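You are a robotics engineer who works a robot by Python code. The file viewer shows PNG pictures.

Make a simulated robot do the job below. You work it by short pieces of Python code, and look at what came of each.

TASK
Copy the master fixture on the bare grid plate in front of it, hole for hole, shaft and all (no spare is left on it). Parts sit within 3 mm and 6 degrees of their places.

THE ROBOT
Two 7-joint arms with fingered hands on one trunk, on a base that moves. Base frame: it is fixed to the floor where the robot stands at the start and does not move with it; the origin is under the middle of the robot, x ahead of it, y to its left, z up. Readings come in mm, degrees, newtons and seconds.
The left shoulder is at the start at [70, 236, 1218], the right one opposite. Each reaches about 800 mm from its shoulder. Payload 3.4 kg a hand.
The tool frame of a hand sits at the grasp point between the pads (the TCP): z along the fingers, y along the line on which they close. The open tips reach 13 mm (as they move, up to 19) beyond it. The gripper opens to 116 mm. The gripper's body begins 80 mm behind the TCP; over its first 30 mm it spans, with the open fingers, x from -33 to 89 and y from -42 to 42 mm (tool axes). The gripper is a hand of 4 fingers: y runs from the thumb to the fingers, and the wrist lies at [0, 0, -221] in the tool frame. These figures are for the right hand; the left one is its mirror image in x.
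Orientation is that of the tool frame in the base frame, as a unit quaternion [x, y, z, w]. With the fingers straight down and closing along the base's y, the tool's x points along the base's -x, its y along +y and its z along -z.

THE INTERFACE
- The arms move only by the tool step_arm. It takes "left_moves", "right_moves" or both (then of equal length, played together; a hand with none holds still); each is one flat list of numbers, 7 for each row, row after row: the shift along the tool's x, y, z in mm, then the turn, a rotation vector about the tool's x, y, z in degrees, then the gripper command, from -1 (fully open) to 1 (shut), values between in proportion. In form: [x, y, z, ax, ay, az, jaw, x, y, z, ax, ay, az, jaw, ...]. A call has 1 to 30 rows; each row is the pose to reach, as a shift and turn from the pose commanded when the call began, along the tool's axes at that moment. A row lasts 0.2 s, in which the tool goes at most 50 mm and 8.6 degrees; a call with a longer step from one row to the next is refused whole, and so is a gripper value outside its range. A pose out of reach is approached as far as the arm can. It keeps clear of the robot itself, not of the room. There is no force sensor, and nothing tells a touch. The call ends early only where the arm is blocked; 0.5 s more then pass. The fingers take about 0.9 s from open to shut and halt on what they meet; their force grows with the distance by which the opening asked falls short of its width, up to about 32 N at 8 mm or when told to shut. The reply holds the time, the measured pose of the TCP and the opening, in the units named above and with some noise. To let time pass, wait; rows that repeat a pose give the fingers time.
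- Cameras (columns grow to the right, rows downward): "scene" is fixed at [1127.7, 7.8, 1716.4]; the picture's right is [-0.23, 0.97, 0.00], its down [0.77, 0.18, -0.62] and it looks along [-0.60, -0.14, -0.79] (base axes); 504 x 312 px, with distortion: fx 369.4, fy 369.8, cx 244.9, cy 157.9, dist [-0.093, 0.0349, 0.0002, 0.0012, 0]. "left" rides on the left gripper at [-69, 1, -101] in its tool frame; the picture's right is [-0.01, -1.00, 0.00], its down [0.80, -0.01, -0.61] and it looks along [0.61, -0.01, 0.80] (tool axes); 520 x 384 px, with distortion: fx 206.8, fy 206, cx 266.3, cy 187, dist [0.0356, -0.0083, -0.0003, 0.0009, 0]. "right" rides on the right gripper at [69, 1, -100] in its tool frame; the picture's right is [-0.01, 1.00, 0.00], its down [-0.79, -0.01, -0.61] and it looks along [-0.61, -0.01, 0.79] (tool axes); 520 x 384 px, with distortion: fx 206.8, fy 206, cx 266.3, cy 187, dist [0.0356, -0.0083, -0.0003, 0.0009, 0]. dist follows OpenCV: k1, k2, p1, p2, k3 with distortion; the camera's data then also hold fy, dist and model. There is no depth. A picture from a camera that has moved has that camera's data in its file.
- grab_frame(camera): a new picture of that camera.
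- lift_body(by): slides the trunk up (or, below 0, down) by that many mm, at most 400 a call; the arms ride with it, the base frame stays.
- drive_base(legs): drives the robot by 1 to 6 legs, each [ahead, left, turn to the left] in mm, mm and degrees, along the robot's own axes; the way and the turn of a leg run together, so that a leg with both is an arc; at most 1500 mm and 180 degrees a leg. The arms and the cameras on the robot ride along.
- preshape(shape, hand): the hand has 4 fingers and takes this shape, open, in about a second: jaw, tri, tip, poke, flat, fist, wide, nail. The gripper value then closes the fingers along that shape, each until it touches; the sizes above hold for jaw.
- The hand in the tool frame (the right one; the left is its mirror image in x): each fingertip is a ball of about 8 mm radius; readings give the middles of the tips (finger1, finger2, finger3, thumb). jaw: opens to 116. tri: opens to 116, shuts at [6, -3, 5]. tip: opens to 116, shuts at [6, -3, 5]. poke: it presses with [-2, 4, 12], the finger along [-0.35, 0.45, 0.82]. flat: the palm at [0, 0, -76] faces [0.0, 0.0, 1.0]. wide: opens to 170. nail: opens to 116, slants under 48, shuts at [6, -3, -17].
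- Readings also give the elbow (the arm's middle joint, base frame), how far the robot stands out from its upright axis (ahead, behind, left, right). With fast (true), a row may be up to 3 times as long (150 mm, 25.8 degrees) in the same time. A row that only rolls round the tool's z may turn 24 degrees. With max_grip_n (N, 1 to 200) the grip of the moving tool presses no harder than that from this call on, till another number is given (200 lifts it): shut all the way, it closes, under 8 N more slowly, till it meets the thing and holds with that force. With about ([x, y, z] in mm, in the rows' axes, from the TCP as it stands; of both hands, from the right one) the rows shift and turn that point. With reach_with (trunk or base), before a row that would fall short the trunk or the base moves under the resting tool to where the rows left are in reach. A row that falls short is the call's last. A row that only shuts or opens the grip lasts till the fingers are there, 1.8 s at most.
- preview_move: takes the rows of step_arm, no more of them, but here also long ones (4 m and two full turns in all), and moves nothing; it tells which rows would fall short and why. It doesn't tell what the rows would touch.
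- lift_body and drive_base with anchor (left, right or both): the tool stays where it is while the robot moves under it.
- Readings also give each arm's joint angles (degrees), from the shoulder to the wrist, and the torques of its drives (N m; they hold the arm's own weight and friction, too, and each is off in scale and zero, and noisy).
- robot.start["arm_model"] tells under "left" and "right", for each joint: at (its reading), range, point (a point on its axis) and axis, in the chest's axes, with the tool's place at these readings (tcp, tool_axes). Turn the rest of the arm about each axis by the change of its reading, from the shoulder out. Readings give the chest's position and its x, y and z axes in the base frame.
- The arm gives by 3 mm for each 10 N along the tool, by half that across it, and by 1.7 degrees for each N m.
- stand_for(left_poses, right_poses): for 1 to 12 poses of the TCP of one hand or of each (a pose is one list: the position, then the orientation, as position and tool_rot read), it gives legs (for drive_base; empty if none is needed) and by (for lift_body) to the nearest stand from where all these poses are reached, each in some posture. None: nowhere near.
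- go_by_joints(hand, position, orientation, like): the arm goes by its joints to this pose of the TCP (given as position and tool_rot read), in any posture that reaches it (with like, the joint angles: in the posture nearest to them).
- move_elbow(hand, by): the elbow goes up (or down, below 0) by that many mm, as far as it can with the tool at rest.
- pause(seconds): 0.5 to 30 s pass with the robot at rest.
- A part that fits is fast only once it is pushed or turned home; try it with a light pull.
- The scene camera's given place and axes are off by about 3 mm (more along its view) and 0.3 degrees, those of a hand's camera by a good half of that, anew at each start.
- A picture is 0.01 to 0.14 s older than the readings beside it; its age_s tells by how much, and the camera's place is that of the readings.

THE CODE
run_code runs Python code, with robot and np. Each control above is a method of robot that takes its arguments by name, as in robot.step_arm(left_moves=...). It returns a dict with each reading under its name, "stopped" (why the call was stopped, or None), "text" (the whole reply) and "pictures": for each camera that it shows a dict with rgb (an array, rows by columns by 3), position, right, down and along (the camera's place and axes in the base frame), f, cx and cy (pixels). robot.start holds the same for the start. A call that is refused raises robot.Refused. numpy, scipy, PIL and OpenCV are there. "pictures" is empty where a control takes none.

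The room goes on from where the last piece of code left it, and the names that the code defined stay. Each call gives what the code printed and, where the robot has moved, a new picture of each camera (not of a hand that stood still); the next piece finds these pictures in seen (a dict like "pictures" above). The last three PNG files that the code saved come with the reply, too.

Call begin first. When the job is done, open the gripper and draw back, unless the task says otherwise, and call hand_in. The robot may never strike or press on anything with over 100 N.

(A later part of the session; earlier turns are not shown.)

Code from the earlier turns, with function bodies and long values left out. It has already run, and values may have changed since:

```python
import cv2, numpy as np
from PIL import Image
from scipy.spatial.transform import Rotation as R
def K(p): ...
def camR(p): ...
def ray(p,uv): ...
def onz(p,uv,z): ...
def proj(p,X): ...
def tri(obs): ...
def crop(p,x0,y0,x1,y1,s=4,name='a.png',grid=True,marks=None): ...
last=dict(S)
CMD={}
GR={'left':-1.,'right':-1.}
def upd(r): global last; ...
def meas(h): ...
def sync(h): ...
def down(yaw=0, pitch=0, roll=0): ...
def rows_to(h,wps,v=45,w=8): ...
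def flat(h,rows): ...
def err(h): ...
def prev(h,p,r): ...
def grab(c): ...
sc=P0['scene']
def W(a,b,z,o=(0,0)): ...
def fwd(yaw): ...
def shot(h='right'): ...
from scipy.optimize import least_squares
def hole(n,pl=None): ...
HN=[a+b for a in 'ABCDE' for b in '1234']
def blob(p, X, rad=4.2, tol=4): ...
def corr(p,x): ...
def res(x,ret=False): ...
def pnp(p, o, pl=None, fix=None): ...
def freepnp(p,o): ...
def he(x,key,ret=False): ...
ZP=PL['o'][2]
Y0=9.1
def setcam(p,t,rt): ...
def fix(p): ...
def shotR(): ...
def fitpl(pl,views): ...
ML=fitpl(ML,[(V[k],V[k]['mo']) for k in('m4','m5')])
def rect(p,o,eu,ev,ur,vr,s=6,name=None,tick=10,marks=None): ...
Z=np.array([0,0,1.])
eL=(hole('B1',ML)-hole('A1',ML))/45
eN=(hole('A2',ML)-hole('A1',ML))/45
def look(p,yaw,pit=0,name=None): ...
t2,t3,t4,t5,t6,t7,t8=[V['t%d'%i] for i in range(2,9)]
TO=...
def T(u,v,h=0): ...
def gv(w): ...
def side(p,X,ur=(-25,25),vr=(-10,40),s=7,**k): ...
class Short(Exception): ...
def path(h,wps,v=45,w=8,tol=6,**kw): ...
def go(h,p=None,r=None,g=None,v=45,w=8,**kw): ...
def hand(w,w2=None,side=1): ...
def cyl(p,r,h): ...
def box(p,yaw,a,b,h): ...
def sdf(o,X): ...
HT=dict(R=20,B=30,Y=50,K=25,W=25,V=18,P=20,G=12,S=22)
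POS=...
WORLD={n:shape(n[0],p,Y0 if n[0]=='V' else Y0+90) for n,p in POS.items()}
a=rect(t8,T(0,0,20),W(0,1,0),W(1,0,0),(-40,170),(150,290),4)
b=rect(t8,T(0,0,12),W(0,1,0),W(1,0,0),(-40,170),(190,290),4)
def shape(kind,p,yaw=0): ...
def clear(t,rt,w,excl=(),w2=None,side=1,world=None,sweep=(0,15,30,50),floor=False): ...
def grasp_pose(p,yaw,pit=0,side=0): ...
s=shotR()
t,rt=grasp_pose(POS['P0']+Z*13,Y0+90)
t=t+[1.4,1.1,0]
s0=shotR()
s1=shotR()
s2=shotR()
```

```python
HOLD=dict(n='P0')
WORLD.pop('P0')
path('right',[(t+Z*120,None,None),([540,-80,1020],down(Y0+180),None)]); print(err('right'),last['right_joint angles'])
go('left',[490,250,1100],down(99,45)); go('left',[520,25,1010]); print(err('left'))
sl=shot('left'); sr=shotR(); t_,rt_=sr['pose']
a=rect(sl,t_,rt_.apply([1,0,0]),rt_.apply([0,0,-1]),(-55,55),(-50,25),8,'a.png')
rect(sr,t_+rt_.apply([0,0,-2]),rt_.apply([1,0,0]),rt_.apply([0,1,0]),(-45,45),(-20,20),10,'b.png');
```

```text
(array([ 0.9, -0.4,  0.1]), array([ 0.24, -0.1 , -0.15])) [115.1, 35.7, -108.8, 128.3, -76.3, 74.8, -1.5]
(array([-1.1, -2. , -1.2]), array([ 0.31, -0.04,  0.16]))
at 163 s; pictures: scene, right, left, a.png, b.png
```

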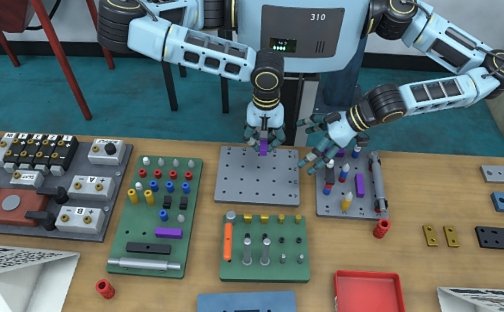

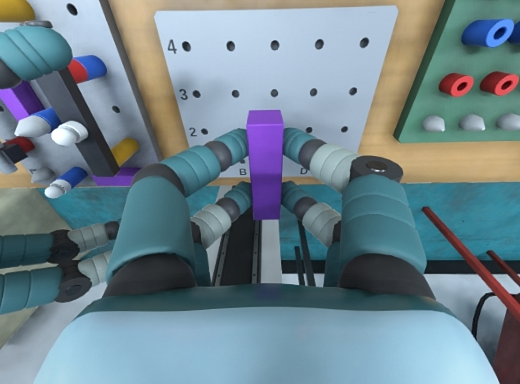

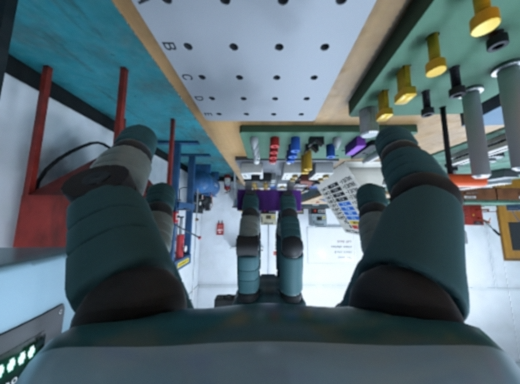

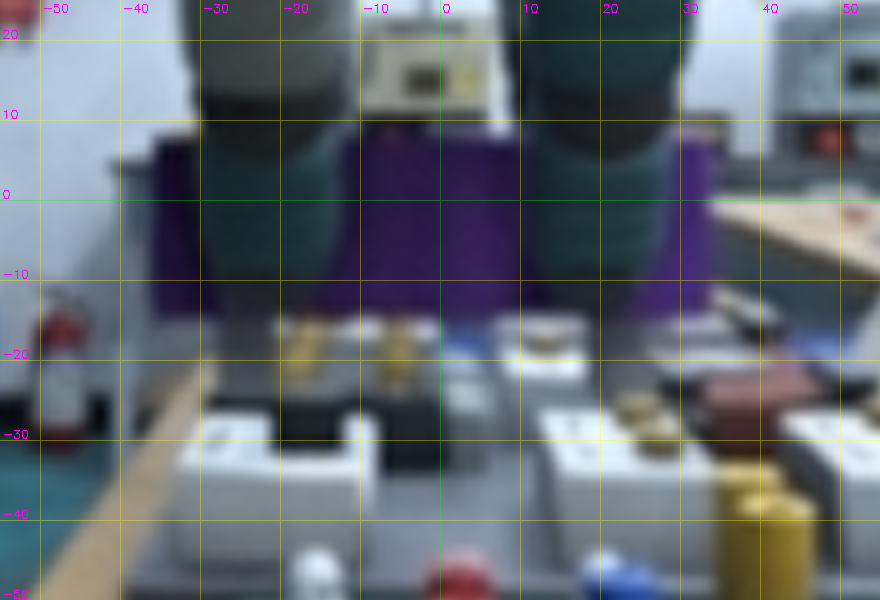

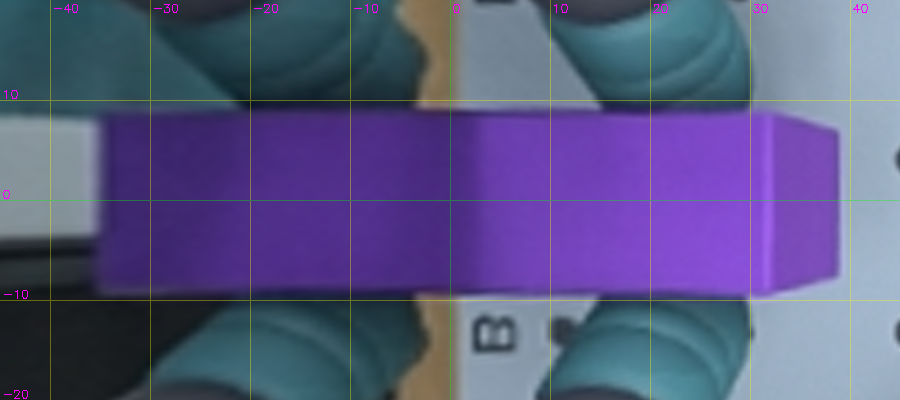

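```python
go('left',[490,250,1120]); go('left',[480,330,1130],down(45))
def projf(p,X):
    c=(np.asarray(X)-p['position'])@camR(p); n=c[...,:2]/c[...,2:]; r2=(n**2).sum(-1); k1,k2,p1,p2,k3=p['dist']
    fr=1+k1*r2+k2*r2**2; x,y=n[...,0],n[...,1]
    return np.stack([(x*fr+2*p1*x*y+p2*(r2+2*x*x))*p['f']+p['cx'],(y*fr+p1*(r2+2*y*y)+2*p2*x*y)*p['fy']+p['cy']],-1)
def seg(a,b,n,m=0.12):
    a=np.array(a,float);b=np.array(b,float); t=np.linspace(m,1-m,n)[:,None]; return a+(b-a)*t,np.tile((b-a)/np.linalg.norm(b-a),(n,1))
def arc(r,z,a0,a1,n,c=(0,0)):
    a=np.linspace(a0,a1,n); return np.c_[c[0]+r*np.cos(a),c[1]+r*np.sin(a),np.full(n,z)],np.c_[-np.sin(a),np.cos(a),0*a]
def e_box(c,d,vis):
    L,Wd,H=d[0]/2,d[1]/2,d[2]; E=[]
    for s in(1,-1):
        E.append(seg([-L,s*Wd,H],[L,s*Wd,H],16,.06)); E.append(seg([s*L,-Wd,H],[s*L,Wd,H],10,.18))
        if s*vis[1]>Wd+3: E.append(seg([-L,s*Wd,0],[L,s*Wd,0],12))
        if s*vis[0]>L+3: E.append(seg([s*L,-Wd,0],[s*L,Wd,0],10,.18))
    return E
def e_post(c,d,vis):
    r,H=d[0]/2,d[1]; a=np.arctan2(c[1],c[0]); b=np.arccos(min(1,r/max(np.hypot(c[0],c[1]),r)))
    E=[arc(r,H,0,2*np.pi*35/36,36),arc(4.1,H,0,2*np.pi*15/16,16)]
    if np.hypot(vis[0],vis[1])>r+8:
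        E.append(arc(r,0,a-b*.9,a+b*.9,16))
        for s in(1,-1): q=[r*np.cos(a+s*b),r*np.sin(a+s*b)]; E.append(seg(q+[0],q+[H],10,.05))
    return E
def edges(p,fn,pos,rot,d,vis=None):
    c=rot.inv().apply(p['position']-pos); E=fn(c,d,c if vis is None else vis)
    X=np.vstack([e[0] for e in E]); Tn=np.vstack([e[1] for e in E])
    X=pos+rot.apply(X); u=projf(p,X); t=projf(p,X+rot.apply(Tn)*.1)-u; t/=np.linalg.norm(t,axis=1)[:,None]
    return u,np.c_[-t[:,1],t[:,0]],c
def find(p,u,n,rng,thr=9):
    im=p['rgb'].astype(np.float32); a=np.arange(-rng-1,rng+1.01,.25); t=np.c_[n[:,1],-n[:,0]]
    pr=0
    for k in(-.7,0,.7):
        q=u[:,None]+t[:,None]*k+n[:,None]*a[None,:,None]
        pr=pr+cv2.remap(im,q[...,0].astype(np.float32),q[...,1].astype(np.float32),cv2.INTER_CUBIC,borderMode=cv2.BORDER_REPLICATE)/3
    g=np.linalg.norm(pr[:,4:]-pr[:,:-4],axis=-1); aa=a[2:-2]
    gw=g*np.exp(-.5*(aa/(rng*1.0))**2); pk=np.zeros_like(g,bool); pk[:,1:-1]=(g[:,1:-1]>=g[:,2:])&(g[:,1:-1]>=g[:,:-2])
    i=np.clip((gw*pk).argmax(1),1,len(aa)-2); k=np.arange(len(i))
    g0,g1,g2=g[k,i-1],g[k,i],g[k,i+1]; off=aa[i]+.25*np.clip(.5*(g0-g2)/(g0-2*g1+g2-1e-6),-1,1)
    ok=(g1>thr)&pk[k,i]&(u[:,0]>3)&(u[:,1]>3)&(u[:,0]<im.shape[1]-4)&(u[:,1]<im.shape[0]-4)
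    return u+n*off[:,None],ok
def hidden(p,u,pos,w):
    # pixels covered by the own fingers (those nearer than the part's middle are enough)
    if w is None or 'pose' not in p: return np.zeros(len(u),bool)
    t,rt=p['pose']; H=hand(w)[:68]; X=t+rt.apply(H[:,:3]); d=ray(p,u); v=X-p['position']
    s=d@v.T; dist=np.sqrt(np.maximum((v**2).sum(1)[None]-s**2,0))
    return ((dist<H[:,3][None]-0.5)).any(1)
def fitm(views,fn,pos,rot,d,sp=(2,2,2),sr=(2,2,2),sd=None,w=None,rngs=(4,2.5,1.5,1.2),show=None):
    d=np.array(d,float); sd=np.full(len(d),1e-3) if sd is None else np.array(sd,float); sig=np.r_[sp,sr,sd]
    st=lambda x:(pos+x[:3],R.from_rotvec(np.radians(x[3:6]))*rot,d+x[6:])
    x=np.zeros(len(sig))
    for rng in rngs:
        M=[]
        for p in views:
            u,n,c=edges(p,fn,*st(x)); q,ok=find(p,u,n,rng); ok&=~hidden(p,u,pos,w); M.append((q,ok,c))
        def rs(y):
            x=y*sig; o=[]
            for p,(q,ok,c) in zip(views,M):
                u,n,_=edges(p,fn,*st(x),vis=c); e=((u-q)*n).sum(1)[ok]/(0.2*rng+.1)
                o.append(np.sign(e)*np.sqrt(np.log1p(e*e)))
            return np.r_[np.concatenate(o),y]
        ff=least_squares(rs,x/sig,diff_step=None,jac='3-point'); x=ff.x*sig
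    ims=[];es=[]
    for p,(q,ok,c) in zip(views,M):
        u,n,_=edges(p,fn,*st(x),vis=c); es.append(((u-q)*n).sum(1)[ok])
        if show:
            lo=u.min(0)-10;hi=u.max(0)+10; s=max(1,int(420/max(hi-lo))); x0,y0=np.maximum(lo,0).astype(int)
            im=crop(p,x0,y0,hi[0],hi[1],s,None,False)
            for uu,o in zip(u,ok): cv2.circle(im,(int(round((uu[0]-x0+.5)*s)),int(round((uu[1]-y0+.5)*s))),1,(0,255,0) if o else (255,0,255),-1)
            ims.append(im)
    if show: tile(ims,show)
    es=np.concatenate(es)
    return st(x)+(dict(dx=x.round(2),n=len(es),med=np.median(np.abs(es)).round(2)),)
def tile(ims,name):
    h=max(i.shape[0] for i in ims); Image.fromarray(np.hstack([np.pad(i,((0,h-i.shape[0]),(0,4),(0,0))) for i in ims])).save(name)
Rz=lambda a:R.from_euler('z',a,degrees=True)
o=fitm([t3,t4,t7,t8,s],e_box,POS['P1'],Rz(Y0+90),[67,18,20],sd=[2,2,2],sr=(.01,.01,2),show='a.png'); print(o)
o=fitm([t6,t7,t5,t2],e_post,POS['B1'],Rz(0),[20,30],sd=[2,2],sr=(.01,.01,.01),show='b.png'); print(o)
o=fitm([sr],e_box,t_+rt_.apply([0,0,18]),rt_*R.from_euler('x',180,degrees=True),[67,18,20],sd=[.01,.01,.01],show='c.png'); print(rt_.inv().apply(o[0]-t_),o[3])
```

```text
(array([ 767.32141524, -270.04935522,  863.27148012]), Rotation.from_matrix(array([[-0.15164576, -0.98843491, -0.00000483],
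                            [ 0.98843491, -0.15164576, -0.00000606],
                            [ 0.00000525, -0.0000057 ,  1.        ]])), array([65.96970201, 17.2931104 , 21.575235  ]), {'dx': array([ 0.32,  0.25, -0.38,  0.  , -0.  , -0.38, -1.03, -0.71,  1.58]), 'n': 345, 'med': np.float64(0.25)})
(array([ 638.59959898, -314.15451784,  864.52351988]), Rotation.from_matrix(array([[ 1.        ,  0.00000001,  0.00000474],
                            [-0.00000001,  1.        ,  0.00000352],
                            [-0.00000474, -0.00000352,  1.        ]])), array([19.51655191, 29.12396016]), {'dx': array([-0.19, -0.22,  0.87, -0.  ,  0.  , -0.  , -0.48, -0.88]), 'n': 347, 'med': np.float64(0.3)})
[ 0.1085857  -0.29515413 15.92031045] {'dx': array([ 0.06,  0.3 ,  2.08,  0.6 , -0.95,  0.12,  0.  , -0.  ,  0.  ]), 'n': 62, 'med': np.float64(0.12)}
at 167 s; pictures: scene, left, a.png, b.png, c.png
```

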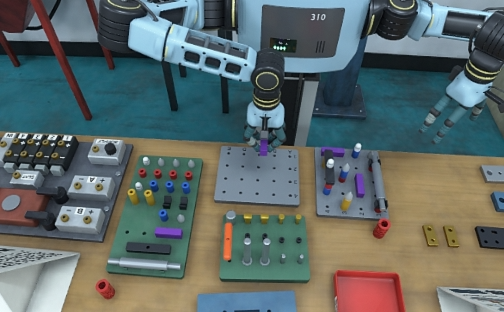

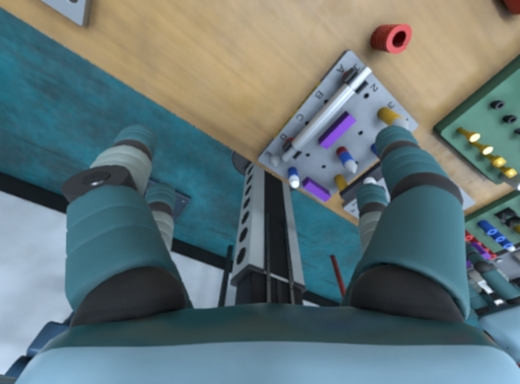

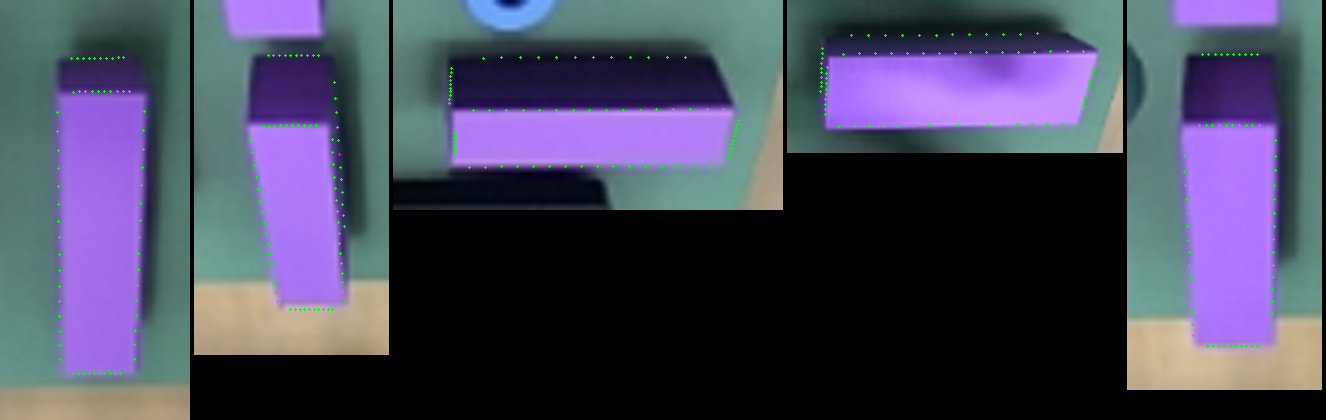

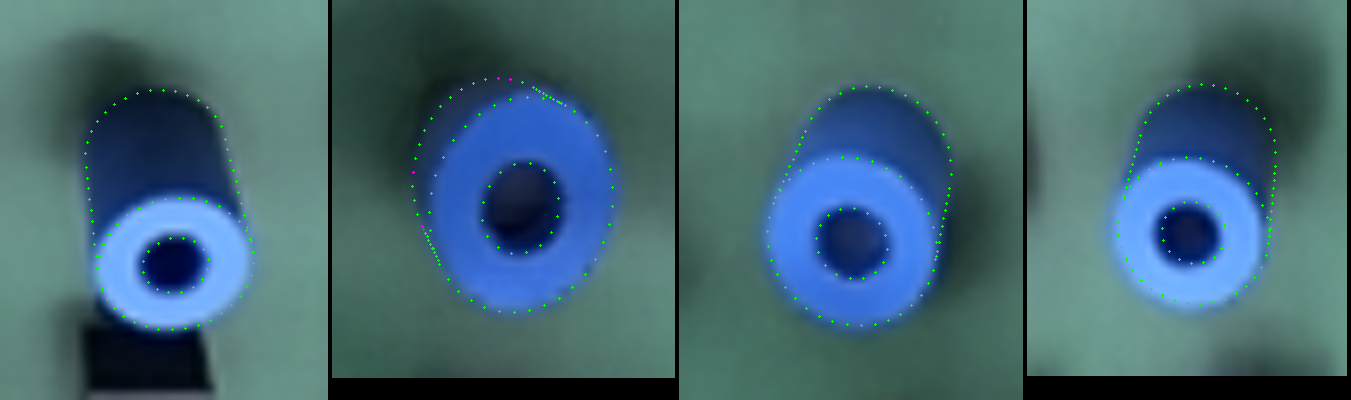

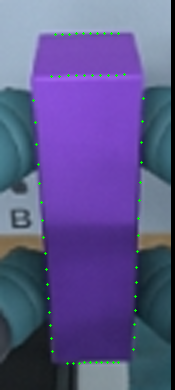

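```python
DP=[65.7,17.4,22]
FLIP=R.from_euler('x',180,degrees=True)
MARK={n:hole(n) for n in HN}      # visible round holes
def loc(p,marks=None,tol=3,w=None):
    marks=MARK if marks is None else marks
    q=p
    for it in range(2):
        o={n:blob(q,X,tol=tol) for n,X in marks.items()}; o={n:b for n,b in o.items() if b}
        if w is not None: o={n:b for n,b in o.items() if not hidden(p,b[0][None],None,w)[0]}
        if len(o)<2: print('few marks',list(o)); q=dict(p); q['nm']=0; q['rms']=9; return q
        X=np.array([marks[n] for n in o]); U=np.array([b[0] for b in o.values()]); t,rt=p['pose']
        mk=lambda x:setcam(p,t+x[:3],R.from_rotvec(np.radians(x[3:]))*rt)
        def rs(x):
            e=(projf(mk(x),X)-U).ravel()/.2; return np.r_[np.sign(e)*np.sqrt(2*(np.sqrt(1+e*e)-1)),x[:3]/.9,x[3:]/.2]
        x=least_squares(rs,np.zeros(6),jac='3-point').x; q=mk(x)
    q['nm']=len(o); q['rms']=round(float(np.std(projf(q,X)-U)),2); q['marks']=list(o); q['dx']=x.round(2)
    return q
def inhand(p,fn,d,loc0,rot0,sp=(1,1,.7),sr=(1,1,1),w=None,show=None,**k):
    t,rt=p['pose']; o=fitm([p],fn,t+rt.apply(loc0),rt*rot0,d,sp=sp,sr=sr,w=w,show=show,**k)
    return rt.inv().apply(o[0]-t),rt.inv()*o[1],o[3]
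lp,lr,info=inhand(sr,e_box,DP,[0,-.3,18],FLIP,show='c.png'); print(lp,np.degrees((lr*FLIP.inv()).as_rotvec()),info)
def servo(goal,rt_goal,lp,n=4,tolp=.3,w=None,marks=None,verbose=True):
    # bring the tool point lp to goal, judged by the plate's holes
    for i in range(n):
        q=loc(shotR(),marks,w=w); t,rt=q['pose']; e=goal-(t+rt.apply(lp)); er=(rt_goal*rt.inv()).as_rotvec()
        if verbose: print(' servo',e.round(2),np.degrees(er).round(2),q['nm'],q['rms'])
        if (np.linalg.norm(e[:2])<tolp and abs(e[2])<.8 and np.degrees(np.linalg.norm(er))<.5) or i==n-1: break
        c,rc=CMD['right']; rn=R.from_rotvec(er)*rc if np.degrees(np.linalg.norm(er))>.3 else rc
        go('right',c+e+rc.apply(lp)-rn.apply(lp),rn)
    return q,e
goal=(hole('E3')+hole('E4'))/2; rg=down(Y0+180); lp=np.array([0,-.3,18])
print(clear(goal-rg.apply(lp),rg,26))
go('right',goal+Z*80-rg.apply(lp),rg); go('right',goal+Z*16-rg.apply(lp),v=25)
q,e=servo(goal+Z*16,rg,lp,w=16)
```

```text
[-0.01209376 -0.1069651  17.73488245] [ 0.1960849  -0.38498363 -0.31260457] {'dx': array([ 0.02, -0.19,  0.26,  0.13,  0.41,  0.31, -0.  ,  0.  , -0.  ]), 'n': 62, 'med': np.float64(0.11)}
(41.5, 'B2')
 servo [0.3  0.38 0.71] [-0.26  0.16  0.18] 9 0.08
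 servo [-0.19 -0.17 -0.2 ] [ 0.2   0.14 -0.25] 9 0.07
at 171 s; pictures: scene, right, c.png
```

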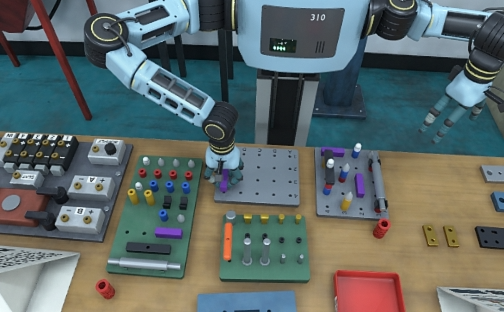

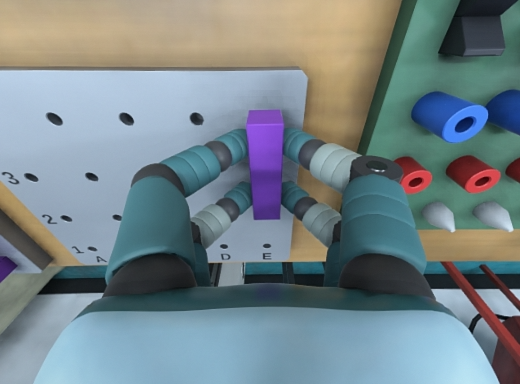

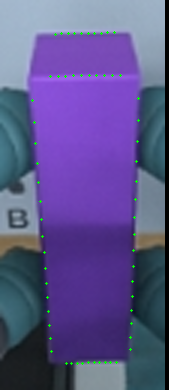

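```python
c0_=CMD['right'][0].copy()
def status(fn,d,lp,lr,goal,w,**k):
    q=loc(shotR(),w=w); t,rt=q['pose']; l,r_,info=inhand(q,fn,d,lp,lr,w=None,**k)
    print('  hand-based',(t+rt.apply(lp)-goal).round(2),'part',(t+rt.apply(l)-goal).round(2),'slip',(l-lp).round(2),'tilt',np.degrees((r_*lr.inv()).as_rotvec()).round(1),q['nm'],info['med'])
    return q
for dz in(5,8,11):
    go('right',c0_-Z*dz,v=2); print(dz,end=''); q=status(e_box,DP,lp,FLIP,goal,16)
```

```text
5  hand-based [ 0.24  0.5  11.2 ] part [ 0.28  0.45 11.6 ] slip [ 0.02  0.06 -0.4 ] tilt [-0.  -0.6 -0.5] 9 0.15
8  hand-based [0.19 0.25 8.43] part [0.19 0.18 8.78] slip [-0.01  0.06 -0.35] tilt [-0.  -0.7 -0.5] 9 0.14
11  hand-based [-0.23 -0.3   5.71] part [-0.26 -0.29  6.1 ] slip [-0.03 -0.01 -0.38] tilt [ 0.  -0.8 -0.4] 9 0.16
at 176 s; pictures: scene, right
```

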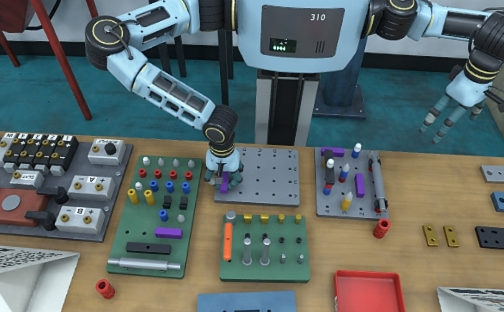

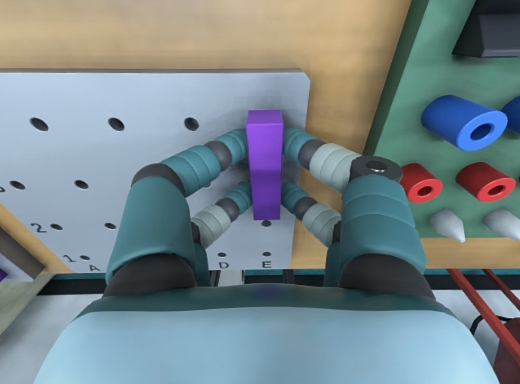

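```python
for dz in(14,16,18,20,22):
    go('right',c0_-Z*dz,v=2); print(dz,end=''); q=status(e_box,DP,lp,FLIP,goal,16); print('     ',last['right_joint torques'],err('right')[0])
```

```text
14  hand-based [-0.3  -0.19  2.98] part [-0.29 -0.27  3.36] slip [-0.01  0.08 -0.38] tilt [-0.1 -0.7 -0.4] 10 0.12
      [10.57, -1.22, 6.39, 0.39, -0.1, -0.18, 0.08] [-0.6 -0.1  1.2]
16  hand-based [-0.37 -0.18  0.26] part [-0.38 -0.27  0.6 ] slip [-0.02  0.09 -0.34] tilt [-0.1 -0.7 -0.4] 11 0.09
      [10.91, -0.7, 6.47, 0.45, -0.07, -0.23, 0.06] [-0.3  0.7 -1.6]
18  hand-based [-0.31 -0.12 -1.02] part [-0.31 -0.27 -0.63] slip [-0.02  0.15 -0.39] tilt [-0.3 -0.7 -0.3] 10 0.07
      [11.25, -1.11, 6.84, -0.46, -0.37, -0.33, 0.05] [-0.   0.8  0.5]
20  hand-based [-0.28 -0.18 -1.27] part [-0.3  -0.34 -0.85] slip [-0.04  0.15 -0.42] tilt [-0.4 -0.6 -0.4] 10 0.06
      [10.72, -0.59, 5.9, -1.24, -0.57, -0.14, 0.07] [0.1 0.7 2.3]
22  hand-based [-0.23 -0.13 -1.37] part [-0.29 -0.12 -0.72] slip [-0.05 -0.02 -0.65] tilt [ 0.2 -0.8 -0.4] 10 0.13
      [8.72, -1.33, 4.88, -0.8, -0.4, -0.53, 0.07] [ 0.8 -0.4  4.6]
at 181 s; pictures: scene, right
```

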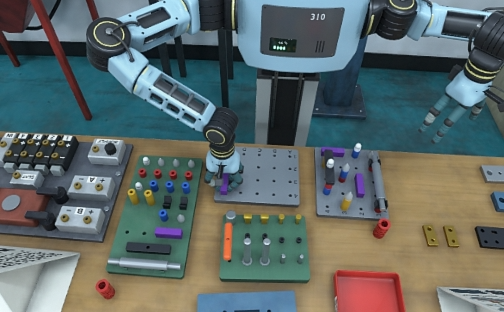

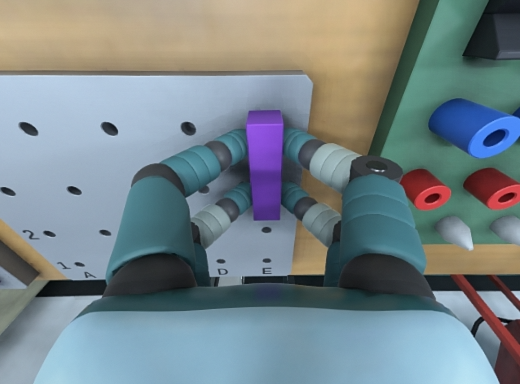

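```python
for dz in(17,16,15,14,17,21):
    go('right',c0_-Z*dz,v=2); print(dz,end=''); q=status(e_box,DP,lp,FLIP,goal,16); print('     ',last['right_joint torques'],err('right')[0])
```

```text
17  hand-based [-0.27 -0.11 -0.97] part [-0.3  -0.23 -0.61] slip [-0.05  0.11 -0.36] tilt [-0.2 -0.7 -0.4] 11 0.08
      [11.66, -0.97, 7.3, -0.57, -0.43, -0.35, 0.06] [ 0.9 -0.4  0.1]
16  hand-based [-0.24 -0.13 -0.17] part [-0.34 -0.17  0.11] slip [-0.1   0.02 -0.28] tilt [ 0.  -1.  -0.4] 11 0.11
      [12.08, -0.87, 7.52, -0.5, -0.42, -0.3, 0.05] [ 0.8  0.7 -1.2]
15  hand-based [-0.28 -0.18  1.25] part [-0.33 -0.22  1.56] slip [-0.06  0.03 -0.31] tilt [-0.  -0.9 -0.4] 11 0.13
      [11.3, -0.67, 6.84, 0.24, -0.13, -0.24, 0.06] [-0.  -0.7 -1.5]
14  hand-based [-0.14 -0.11  2.38] part [-0.23 -0.14  2.67] slip [-0.1   0.01 -0.29] tilt [-0.  -1.  -0.4] 10 0.13
      [12.13, -1.19, 7.45, -0.62, -0.43, -0.28, 0.06] [ 0.3  1.1 -1.1]
17  hand-based [-0.24 -0.11 -0.31] part [-0.27 -0.23  0.09] slip [-0.05  0.11 -0.4 ] tilt [-0.2 -0.7 -0.3] 11 0.08
      [11.48, -1.16, 7.02, -0.75, -0.48, -0.4, 0.05] [-0.3 -0.1 -0.1]
21  hand-based [-0.26 -0.01 -1.48] part [-0.33 -0.01 -0.8 ] slip [-0.07 -0.   -0.68] tilt [ 0.3 -0.8 -0.3] 10 0.13
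      [8.83, -1.51, 5.03, -0.82, -0.4, -0.65, 0.03] [ 0.3 -0.3  2. ]
at 188 s; pictures: scene
```

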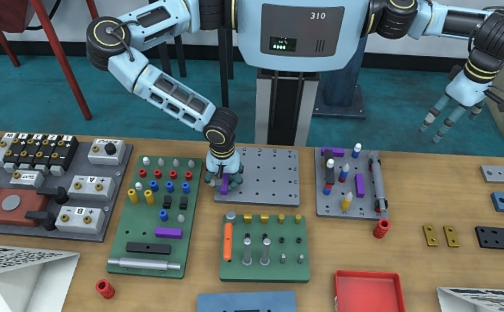

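```python
go('right',c0_-Z*17.5,v=2); go('right',g=gv(28)); go('right',c0_+Z*15,v=8); go('right',c0_+Z*70)
for n in('E3','E4'): MARK.pop(n)
WORLD['pE3']=shape('P',goal,Y0)
q=loc(shotR(),w=28); o=fitm([q],e_box,goal,Rz(Y0),DP,sr=(1,1,2),show='a.png'); print(q['nm'],o[3])
# tray marks: the tops of posts and emptied holes
TM={n:POS[n]+Z*HT[n[0]] for n in POS if n[0] in'RBY'}; TM['G0']=POS['G0']+Z*12
def search(p,w,excl,sides=(1,-1),pits=(0,10,20,30,40),yaws=np.arange(20,330,5.),w2=None,world=None,floor=False,top=6):
    out=[]
    for sd in sides:
        for pi in pits:
            b=[(clear(*grasp_pose(p,y,-sd*pi,sd),w,excl,world=world,floor=floor),y) for y in yaws]
            b.sort(key=lambda a:-a[0][0]); sel=[]
            for c,y in b:
                if all(abs(y-s[0])>25 for s in sel): sel.append((y,c[0],c[1]))
            print(sd,pi,[(int(y),c,n) for y,c,n in sel[:4]])
search(POS['P1']+Z*15,24,['P1'],yaws=[Y0+90,Y0+270])
for dv in(-8,-4,0,4,8,12):
  for ro in(0,-10,10,-15,15):
    rt=down(Y0+90,0,ro); print(dv,ro,clear(POS['P1']+W(0,dv,15)-rt.apply([0,0,5]),rt,23,['P1']),end=' | ')
  print()
```

```text
12 {'dx': array([-0.22, -0.13, -0.85, -0.02,  0.51,  0.15,  0.  , -0.  , -0.  ]), 'n': 62, 'med': np.float64(0.1)}
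1 0 [(99, 2.8, 'G0'), (279, 1.9, 'B3')]
1 10 [(99, 2.8, 'G0'), (279, 2.8, 'G0')]
1 20 [(279, 2.7, 'G0'), (99, 1.5, 'B3')]
1 30 [(279, 2.5, 'G0'), (99, -1.6, 'B3')]
1 40 [(279, 2.2, 'G0'), (99, -4.4, 'B3')]
-1 0 [(279, 2.8, 'G0'), (99, 1.9, 'B3')]
-1 10 [(99, 2.8, 'G0'), (279, 2.8, 'G0')]
-1 20 [(99, 2.7, 'G0'), (279, 1.5, 'B3')]
-1 30 [(99, 2.5, 'G0'), (279, -1.6, 'B3')]
-1 40 [(99, 2.2, 'G0'), (279, -4.4, 'B3')]
-8 0 (-3.2, 'B3') | -8 -10 (0.1, 'G0') | -8 10 (-8.6, 'B3') | -8 -15 (-1.8, 'G0') | -8 15 (-10.6, 'B3') | 
-4 0 (-3.7, 'B3') | -4 -10 (0.1, 'G0') | -4 10 (-8.6, 'B3') | -4 -15 (-1.8, 'G0') | -4 15 (-11.6, 'B3') | 
0 0 (-3.3, 'B3') | 0 -10 (0.1, 'G0') | 0 10 (-8.6, 'B3') | 0 -15 (-1.8, 'G0') | 0 15 (-10.8, 'B3') | 
4 0 (-2.0, 'B3') | 4 -10 (0.1, 'G0') | 4 10 (-7.3, 'B3') | 4 -15 (-1.8, 'G0') | 4 15 (-8.5, 'B3') | 
8 0 (0.0, 'B3') | 8 -10 (0.1, 'G0') | 8 10 (-4.6, 'B3') | 8 -15 (-1.8, 'G0') | 8 15 (-6.8, 'B3') | 
12 0 (2.6, 'B3') | 12 -10 (0.1, 'G0') | 12 10 (-1.3, 'B3') | 12 -15 (-1.8, 'G0') | 12 15 (-3.2, 'B3') |
at 193 s; pictures: scene, right, a.png
```

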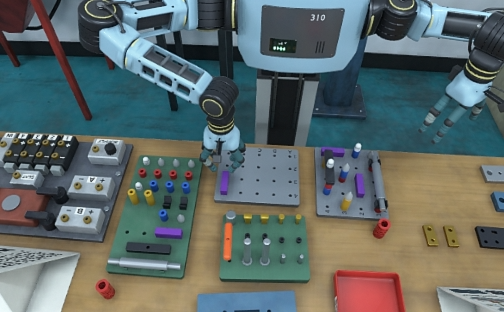

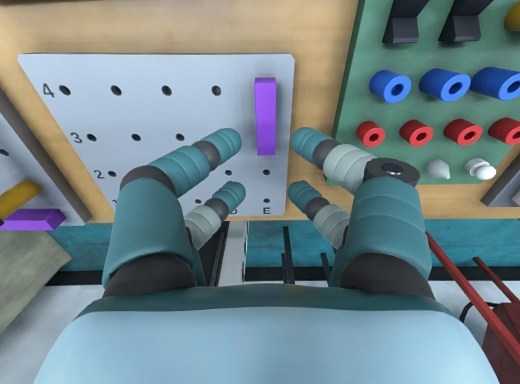

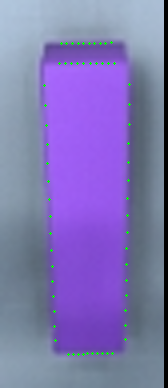

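```python
SAFE=1015
def travel(t,rt,g=None,zs=None):
    # up, across, down; turning the wrist only within its free range (20..330 degrees)
    zs=zs or SAFE; c,rc=CMD['right']; z=max(zs,t[2])
    yaw=lambda r:(np.degrees(np.arctan2(*(r.apply([0,1,0])[[1,0]])))-90)%360
    y0,y1=yaw(rc),yaw(rt); wp=[]
    if c[2]<z-1: wp.append((np.r_[c[:2],z],None,None))
    a=np.r_[c[:2],max(z,c[2])]; b=np.r_[t[:2],z]
    r0=Rz(-y0)*rc; r1=Rz(-y1)*rt; dr=(r0.inv()*r1).as_rotvec(); n=max(1,int(np.ceil(abs(y1-y0)/60)))
    for i in range(1,n+1): wp.append((a+(b-a)*i/n,Rz(y0+(y1-y0)*i/n)*r0*R.from_rotvec(dr*i/n),g))
    if t[2]<z-1: wp.append((t,rt,g,30))
    path('right',wp,v=40,w=7)
MODEL=dict(P=(e_box,DP),R=(e_post,[19.6,20]),B=(e_post,[19.6,30]),Y=(e_post,[19.6,50]),G=(e_box,[110,22,12]))
def hover(n,yaw,pit,side,gh,wo,off=(0,0,0),pyaw=0,up=35,show='a.png'):
    fn,d=MODEL[n[0]]; t,rt=grasp_pose(POS[n]+np.array(off)+Z*gh,yaw,pit,side)
    print('clear',clear(t,rt,wo,[n]))
    travel(t+Z*up,rt,gv(wo))
    q=loc(shotR(),TM,w=wo); o=fitm([q],fn,POS[n],Rz(pyaw),d,sp=(1,1,.4),sr=(.2,.2,2 if pyaw else .01),w=wo,show=show)
    print('marks',q['nm'],q['rms'],q.get('dx'),'part',o[3])
    HOLD.update(n=n,pos=o[0].copy(),rot=o[1],wo=wo,side=side)
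    t=t+np.r_[(o[0]-POS[n])[:2],0]; HOLD.update(t=t,rt=rt)
    e=t+Z*up-q['pose'][0]; HOLD['cmd']=CMD['right'][0]+e-Z*up; print('shift',e.round(2))
    return q
def descend(show='b.png',n=3):
    fn,d=MODEL[HOLD['n'][0]]; t,rt,wo=HOLD['t'],HOLD['rt'],HOLD['wo']
    path('right',[(HOLD['cmd']+Z*25,None,None),(HOLD['cmd']+Z*1,None,None,8)])
    for i in range(n):
        q=loc(shotR(),TM,w=wo); o=fitm([q],fn,HOLD['pos'],HOLD['rot'],d,sp=(.5,.5,.3),sr=(.2,.2,.5),show=show)
        e=t+np.r_[(o[0]-HOLD['pos'])[:2],0]-q['pose'][0]; print('low',q['nm'],q['rms'],e.round(2),o[3])
        if (np.linalg.norm(e[:2])<.5 and abs(e[2])<.7) or i==n-1: break
        go('right',CMD['right'][0]+e)
    tt,rr=q['pose']; HOLD.update(lp=rr.inv().apply(o[0]-tt),lr=rr.inv()*o[1],s0=q)
    return q
def grip(wc,lift=25,show='c.png',sr=(1,1,1),**kw):
    fn,d=MODEL[HOLD['n'][0]]; c=CMD['right'][0].copy(); n=HOLD['n']
    go('right',g=gv(wc),**kw); s1=shotR(); print('opening',last['right_opening'],last['right_fingertips'])
    go('right',c+Z*lift,v=4); s2=shotR(); print('opening',last['right_opening'],err('right')[0])
    l,r_,info=inhand(s2,fn,d,HOLD['lp'],HOLD['lr'],sp=(.7,1,.7),sr=sr,show='_.png')
    print('in hand',HOLD['lp'].round(2),'->',l.round(2),np.degrees((r_*HOLD['lr'].inv()).as_rotvec()).round(1),info)
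    HOLD.update(lp0=HOLD['lp'],lr0=HOLD['lr'],lp=l,lr=r_,s1=s1,s2=s2)
    tile([crop(s,200,60,335,230,2,None,False) for s in(HOLD['s0'],s1,s2)]+[np.array(Image.open('_.png'))],show)
    import os; os.remove('_.png')
    WORLD.pop(n,None); TM.pop(n,None)
    if n[0] in'RBYKWV': TM['h'+n]=POS[n].copy()
for k,v in(('hP0a',-22.5),('hP0b',22.5)): pass
hover('P1',Y0+90,0,0,16,23,off=W(0,10,0),pyaw=Y0+90); descend();
```

```text
clear (1.5, 'B3')
marks 5 0.22 [ 0.08 -1.1  -1.08 -0.1   0.05  0.  ] part {'dx': array([ 0.37, -0.78,  0.1 ,  0.07,  0.  , -0.22, -0.  ,  0.  , -0.  ]), 'n': 62, 'med': np.float64(0.17)}
shift [ 0.51 -0.1   0.54]
low 3 0.41 [-0.96 -0.34 -0.48] {'dx': array([ 0.05, -0.07, -0.64,  0.03,  0.02,  0.08, -0.  ,  0.  , -0.  ]), 'n': 62, 'med': np.float64(0.25)}
low 3 0.41 [-0.23  0.79  0.01] {'dx': array([ 0.01,  0.05, -0.52,  0.1 ,  0.03, -0.08, -0.  ,  0.  , -0.  ]), 'n': 62, 'med': np.float64(0.22)}
low 3 0.35 [ 0.98 -0.26 -0.58] {'dx': array([ 0.03,  0.05, -0.6 ,  0.14,  0.02,  0.12, -0.  ,  0.  , -0.  ]), 'n': 62, 'med': np.float64(0.3)}
at 202 s; pictures: scene, right, a.png, b.png
```

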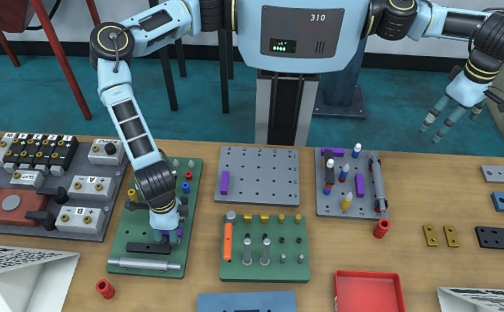

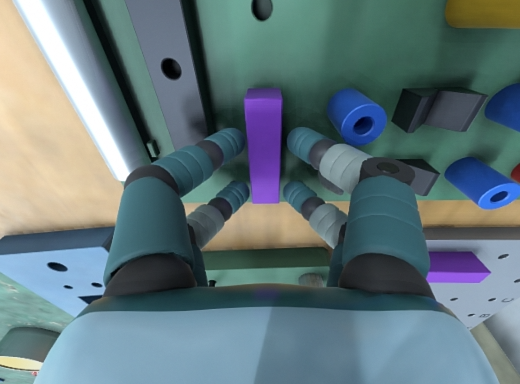

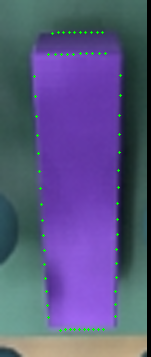

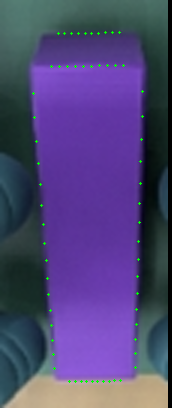

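```python
grip(10)
```

```text
opening 15.8 [[19.2, 14.6, 4.2], [-18.8, 14.3, 3.6], [-18.9, -12.7, 4.0], [18.8, -13.4, 2.9]]
opening 15.8 [-0.1  0.7  0.2]
in hand [10.48 -0.95 22.04] -> [10.22  0.04 21.51] [ 0.8 -0.3  0.1] {'dx': array([-1.02,  0.11,  0.53,  0.41, -0.73, -0.08,  0.  , -0.  ,  0.  ]), 'n': 62, 'med': np.float64(0.22)}
at 206 s; pictures: scene, right, c.png
```

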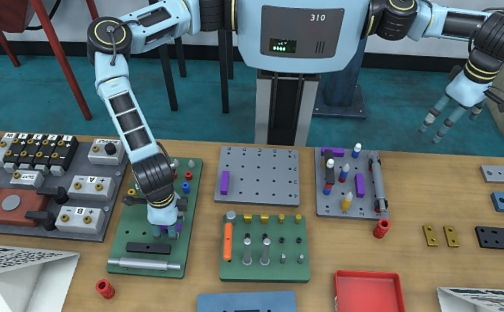

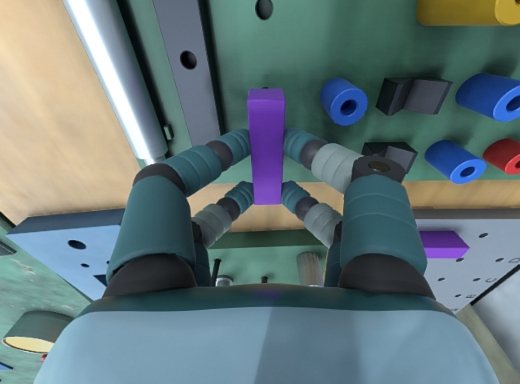

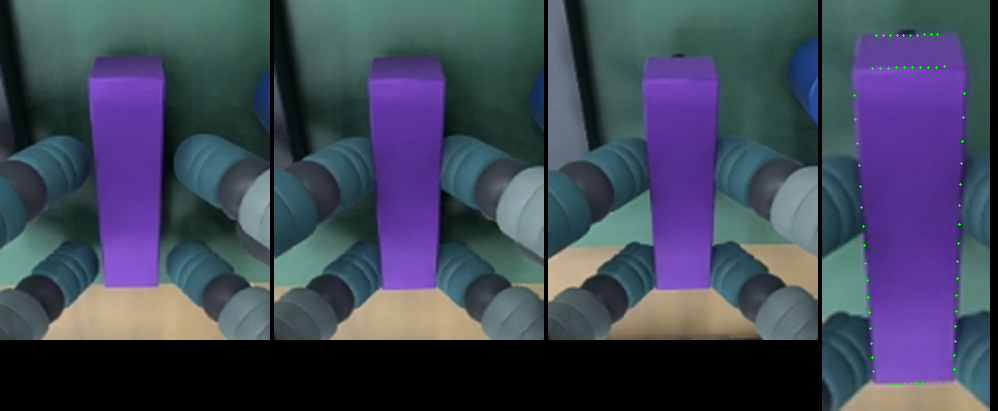

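```python
def yaw_of(r): return (np.degrees(np.arctan2(*(r.apply([0,1,0])[[1,0]])))-90)%360
def st(q=None,show=None,sr=(1,1,1)):
    fn,d=MODEL[HOLD['n'][0]]; q=q or loc(shotR(),w=HOLD['wo']-8); t,rt=q['pose']; lp,lr,goal=HOLD['lp'],HOLD['lr'],HOLD['goal']
    l,r_,info=inhand(q,fn,d,lp,lr,sp=(.7,1,.7),sr=sr,show=show)
    a=t+rt.apply(lp)-goal; b=t+rt.apply(l)-goal; ax=(rt*r_).apply(Z)
    print('  hand',a.round(2),'part',b.round(2),'axis',np.degrees(ax[:2]).round(1),'marks',q['nm'],q['rms'],'fit',info['med'],'dz',round(float(err('right')[0][2]),1))
    return a,b,q
def over(goal,yaw,pyaw=None,up=15,show='a.png',sr=(1,1,1),zs=None,refit=True):
    fn,d=MODEL[HOLD['n'][0]]; lp,lr=HOLD['lp'],HOLD['lr']
    rg=Rz(yaw-yaw_of(HOLD['rt']))*HOLD['rt']
    def upright(rg,lr):
        if pyaw is not None:
            c=[Rz(pyaw+k)*lr.inv() for k in(0,180)]; return min(c,key=lambda r:(r*rg.inv()).magnitude())
        ax=np.cross((rg*lr).apply(Z),Z); return R.from_rotvec(ax/max(np.linalg.norm(ax),1e-9)*np.arcsin(np.linalg.norm(ax)))*rg
    rg=upright(rg,lr); HOLD['goal']=np.array(goal)
    print('clear',clear(goal-rg.apply(lp),rg,HOLD['wo']))
    travel(goal+Z*(up+25)-rg.apply(lp),rg,zs=zs)
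    q=loc(shotR(),w=HOLD['wo']-8)
    l,r_,info=inhand(q,fn,d,lp,lr,sp=(.7,1,.7),sr=sr,show=show)
    print('in hand',lp.round(2),'->',l.round(2),np.degrees((r_*lr.inv()).as_rotvec()).round(1),info['med'])
    if refit: HOLD.update(lp=l,lr=r_); lp,lr=l,r_; rg=upright(rg,lr)
    t,rt=q['pose']; c,rc=CMD['right']; HOLD['rg']=rg
    go('right',goal+Z*up-rg.apply(lp)+(c-t),rg,v=12)
    q,e=servo(goal+Z*up,rg,lp,w=HOLD['wo']-8,tolp=.4); HOLD['c0']=CMD['right'][0]+np.r_[e[:2]*.5,e[2]]-Z*up
    return q
def push(hs=(6,),show=None,**k):
    for h in hs:
        go('right',HOLD['c0']+Z*h,v=2.5,tol=8); print(h,end=''); a,b,q=st(show=show,**k)
    return a,b,q
def insert(**k):
    a,b,q=push((6,),**k)
    if a[2]>8.2 or b[2]>8.2: print('BLOCKED'); return False
    a,b,q=push((-3,),show='b.png',**k)
    return b[2]<1.2
def release(key,marks_off=(),pyaw=0,wo=None,up=60,show='c.png'):
    n=HOLD['n']; fn,d=MODEL[n[0]]; goal=HOLD['goal']; wo=wo or HOLD['wo']+2
    go('right',HOLD['c0']-Z*.5,v=3); go('right',g=gv(wo)); path('right',[(HOLD['c0']+Z*25,None,None,6),(HOLD['c0']+Z*up,None,None,20)])
    for m in marks_off: MARK.pop(m,None)
    WORLD[key]=shape(n[0],goal,pyaw)
    q=loc(shotR(),w=wo); o=fitm([q],fn,goal,Rz(pyaw),d,sp=(1,1,1),sr=(1,1,2 if pyaw else .01),w=wo,show=show); print('placed',key,q['nm'],o[3])
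    if n[0] in'RBY': MARK[key]=goal+Z*HT[n[0]]
    return q
over((hole('B2')+hole('C2'))/2,Y0+90,pyaw=Y0+90); ok=insert(); print(ok)
```

```text
clear (85.7, 'pE3')
in hand [10.22  0.04 21.51] -> [10.16  0.09 21.32] [-0.6  0.4 -0.1] 0.16
 servo [-0.52  1.06  0.39] [-0.21  0.05  0.18] 3 0.03
 servo [-0.41  0.23 -0.01] [-0.18  0.09  0.2 ] 3 0.06
 servo [-0.43  0.22  0.01] [-0.18  0.09  0.21] 3 0.06
 servo [ 0.69 -0.42 -0.21] [-0.19  0.17  0.25] 3 0.04
6  hand [-0.37  0.09  6.07] part [-0.38  0.2   5.98] axis [ 0.5 -0.1] marks 4 0.16 fit 0.16 dz 0.8
-3  hand [-0.16  0.23 -0.53] part [ 0.07  0.3  -0.37] axis [ 0.1 -0.2] marks 4 0.09 fit 0.11 dz 2.3
True
at 218 s; pictures: scene, right, a.png, b.png
```

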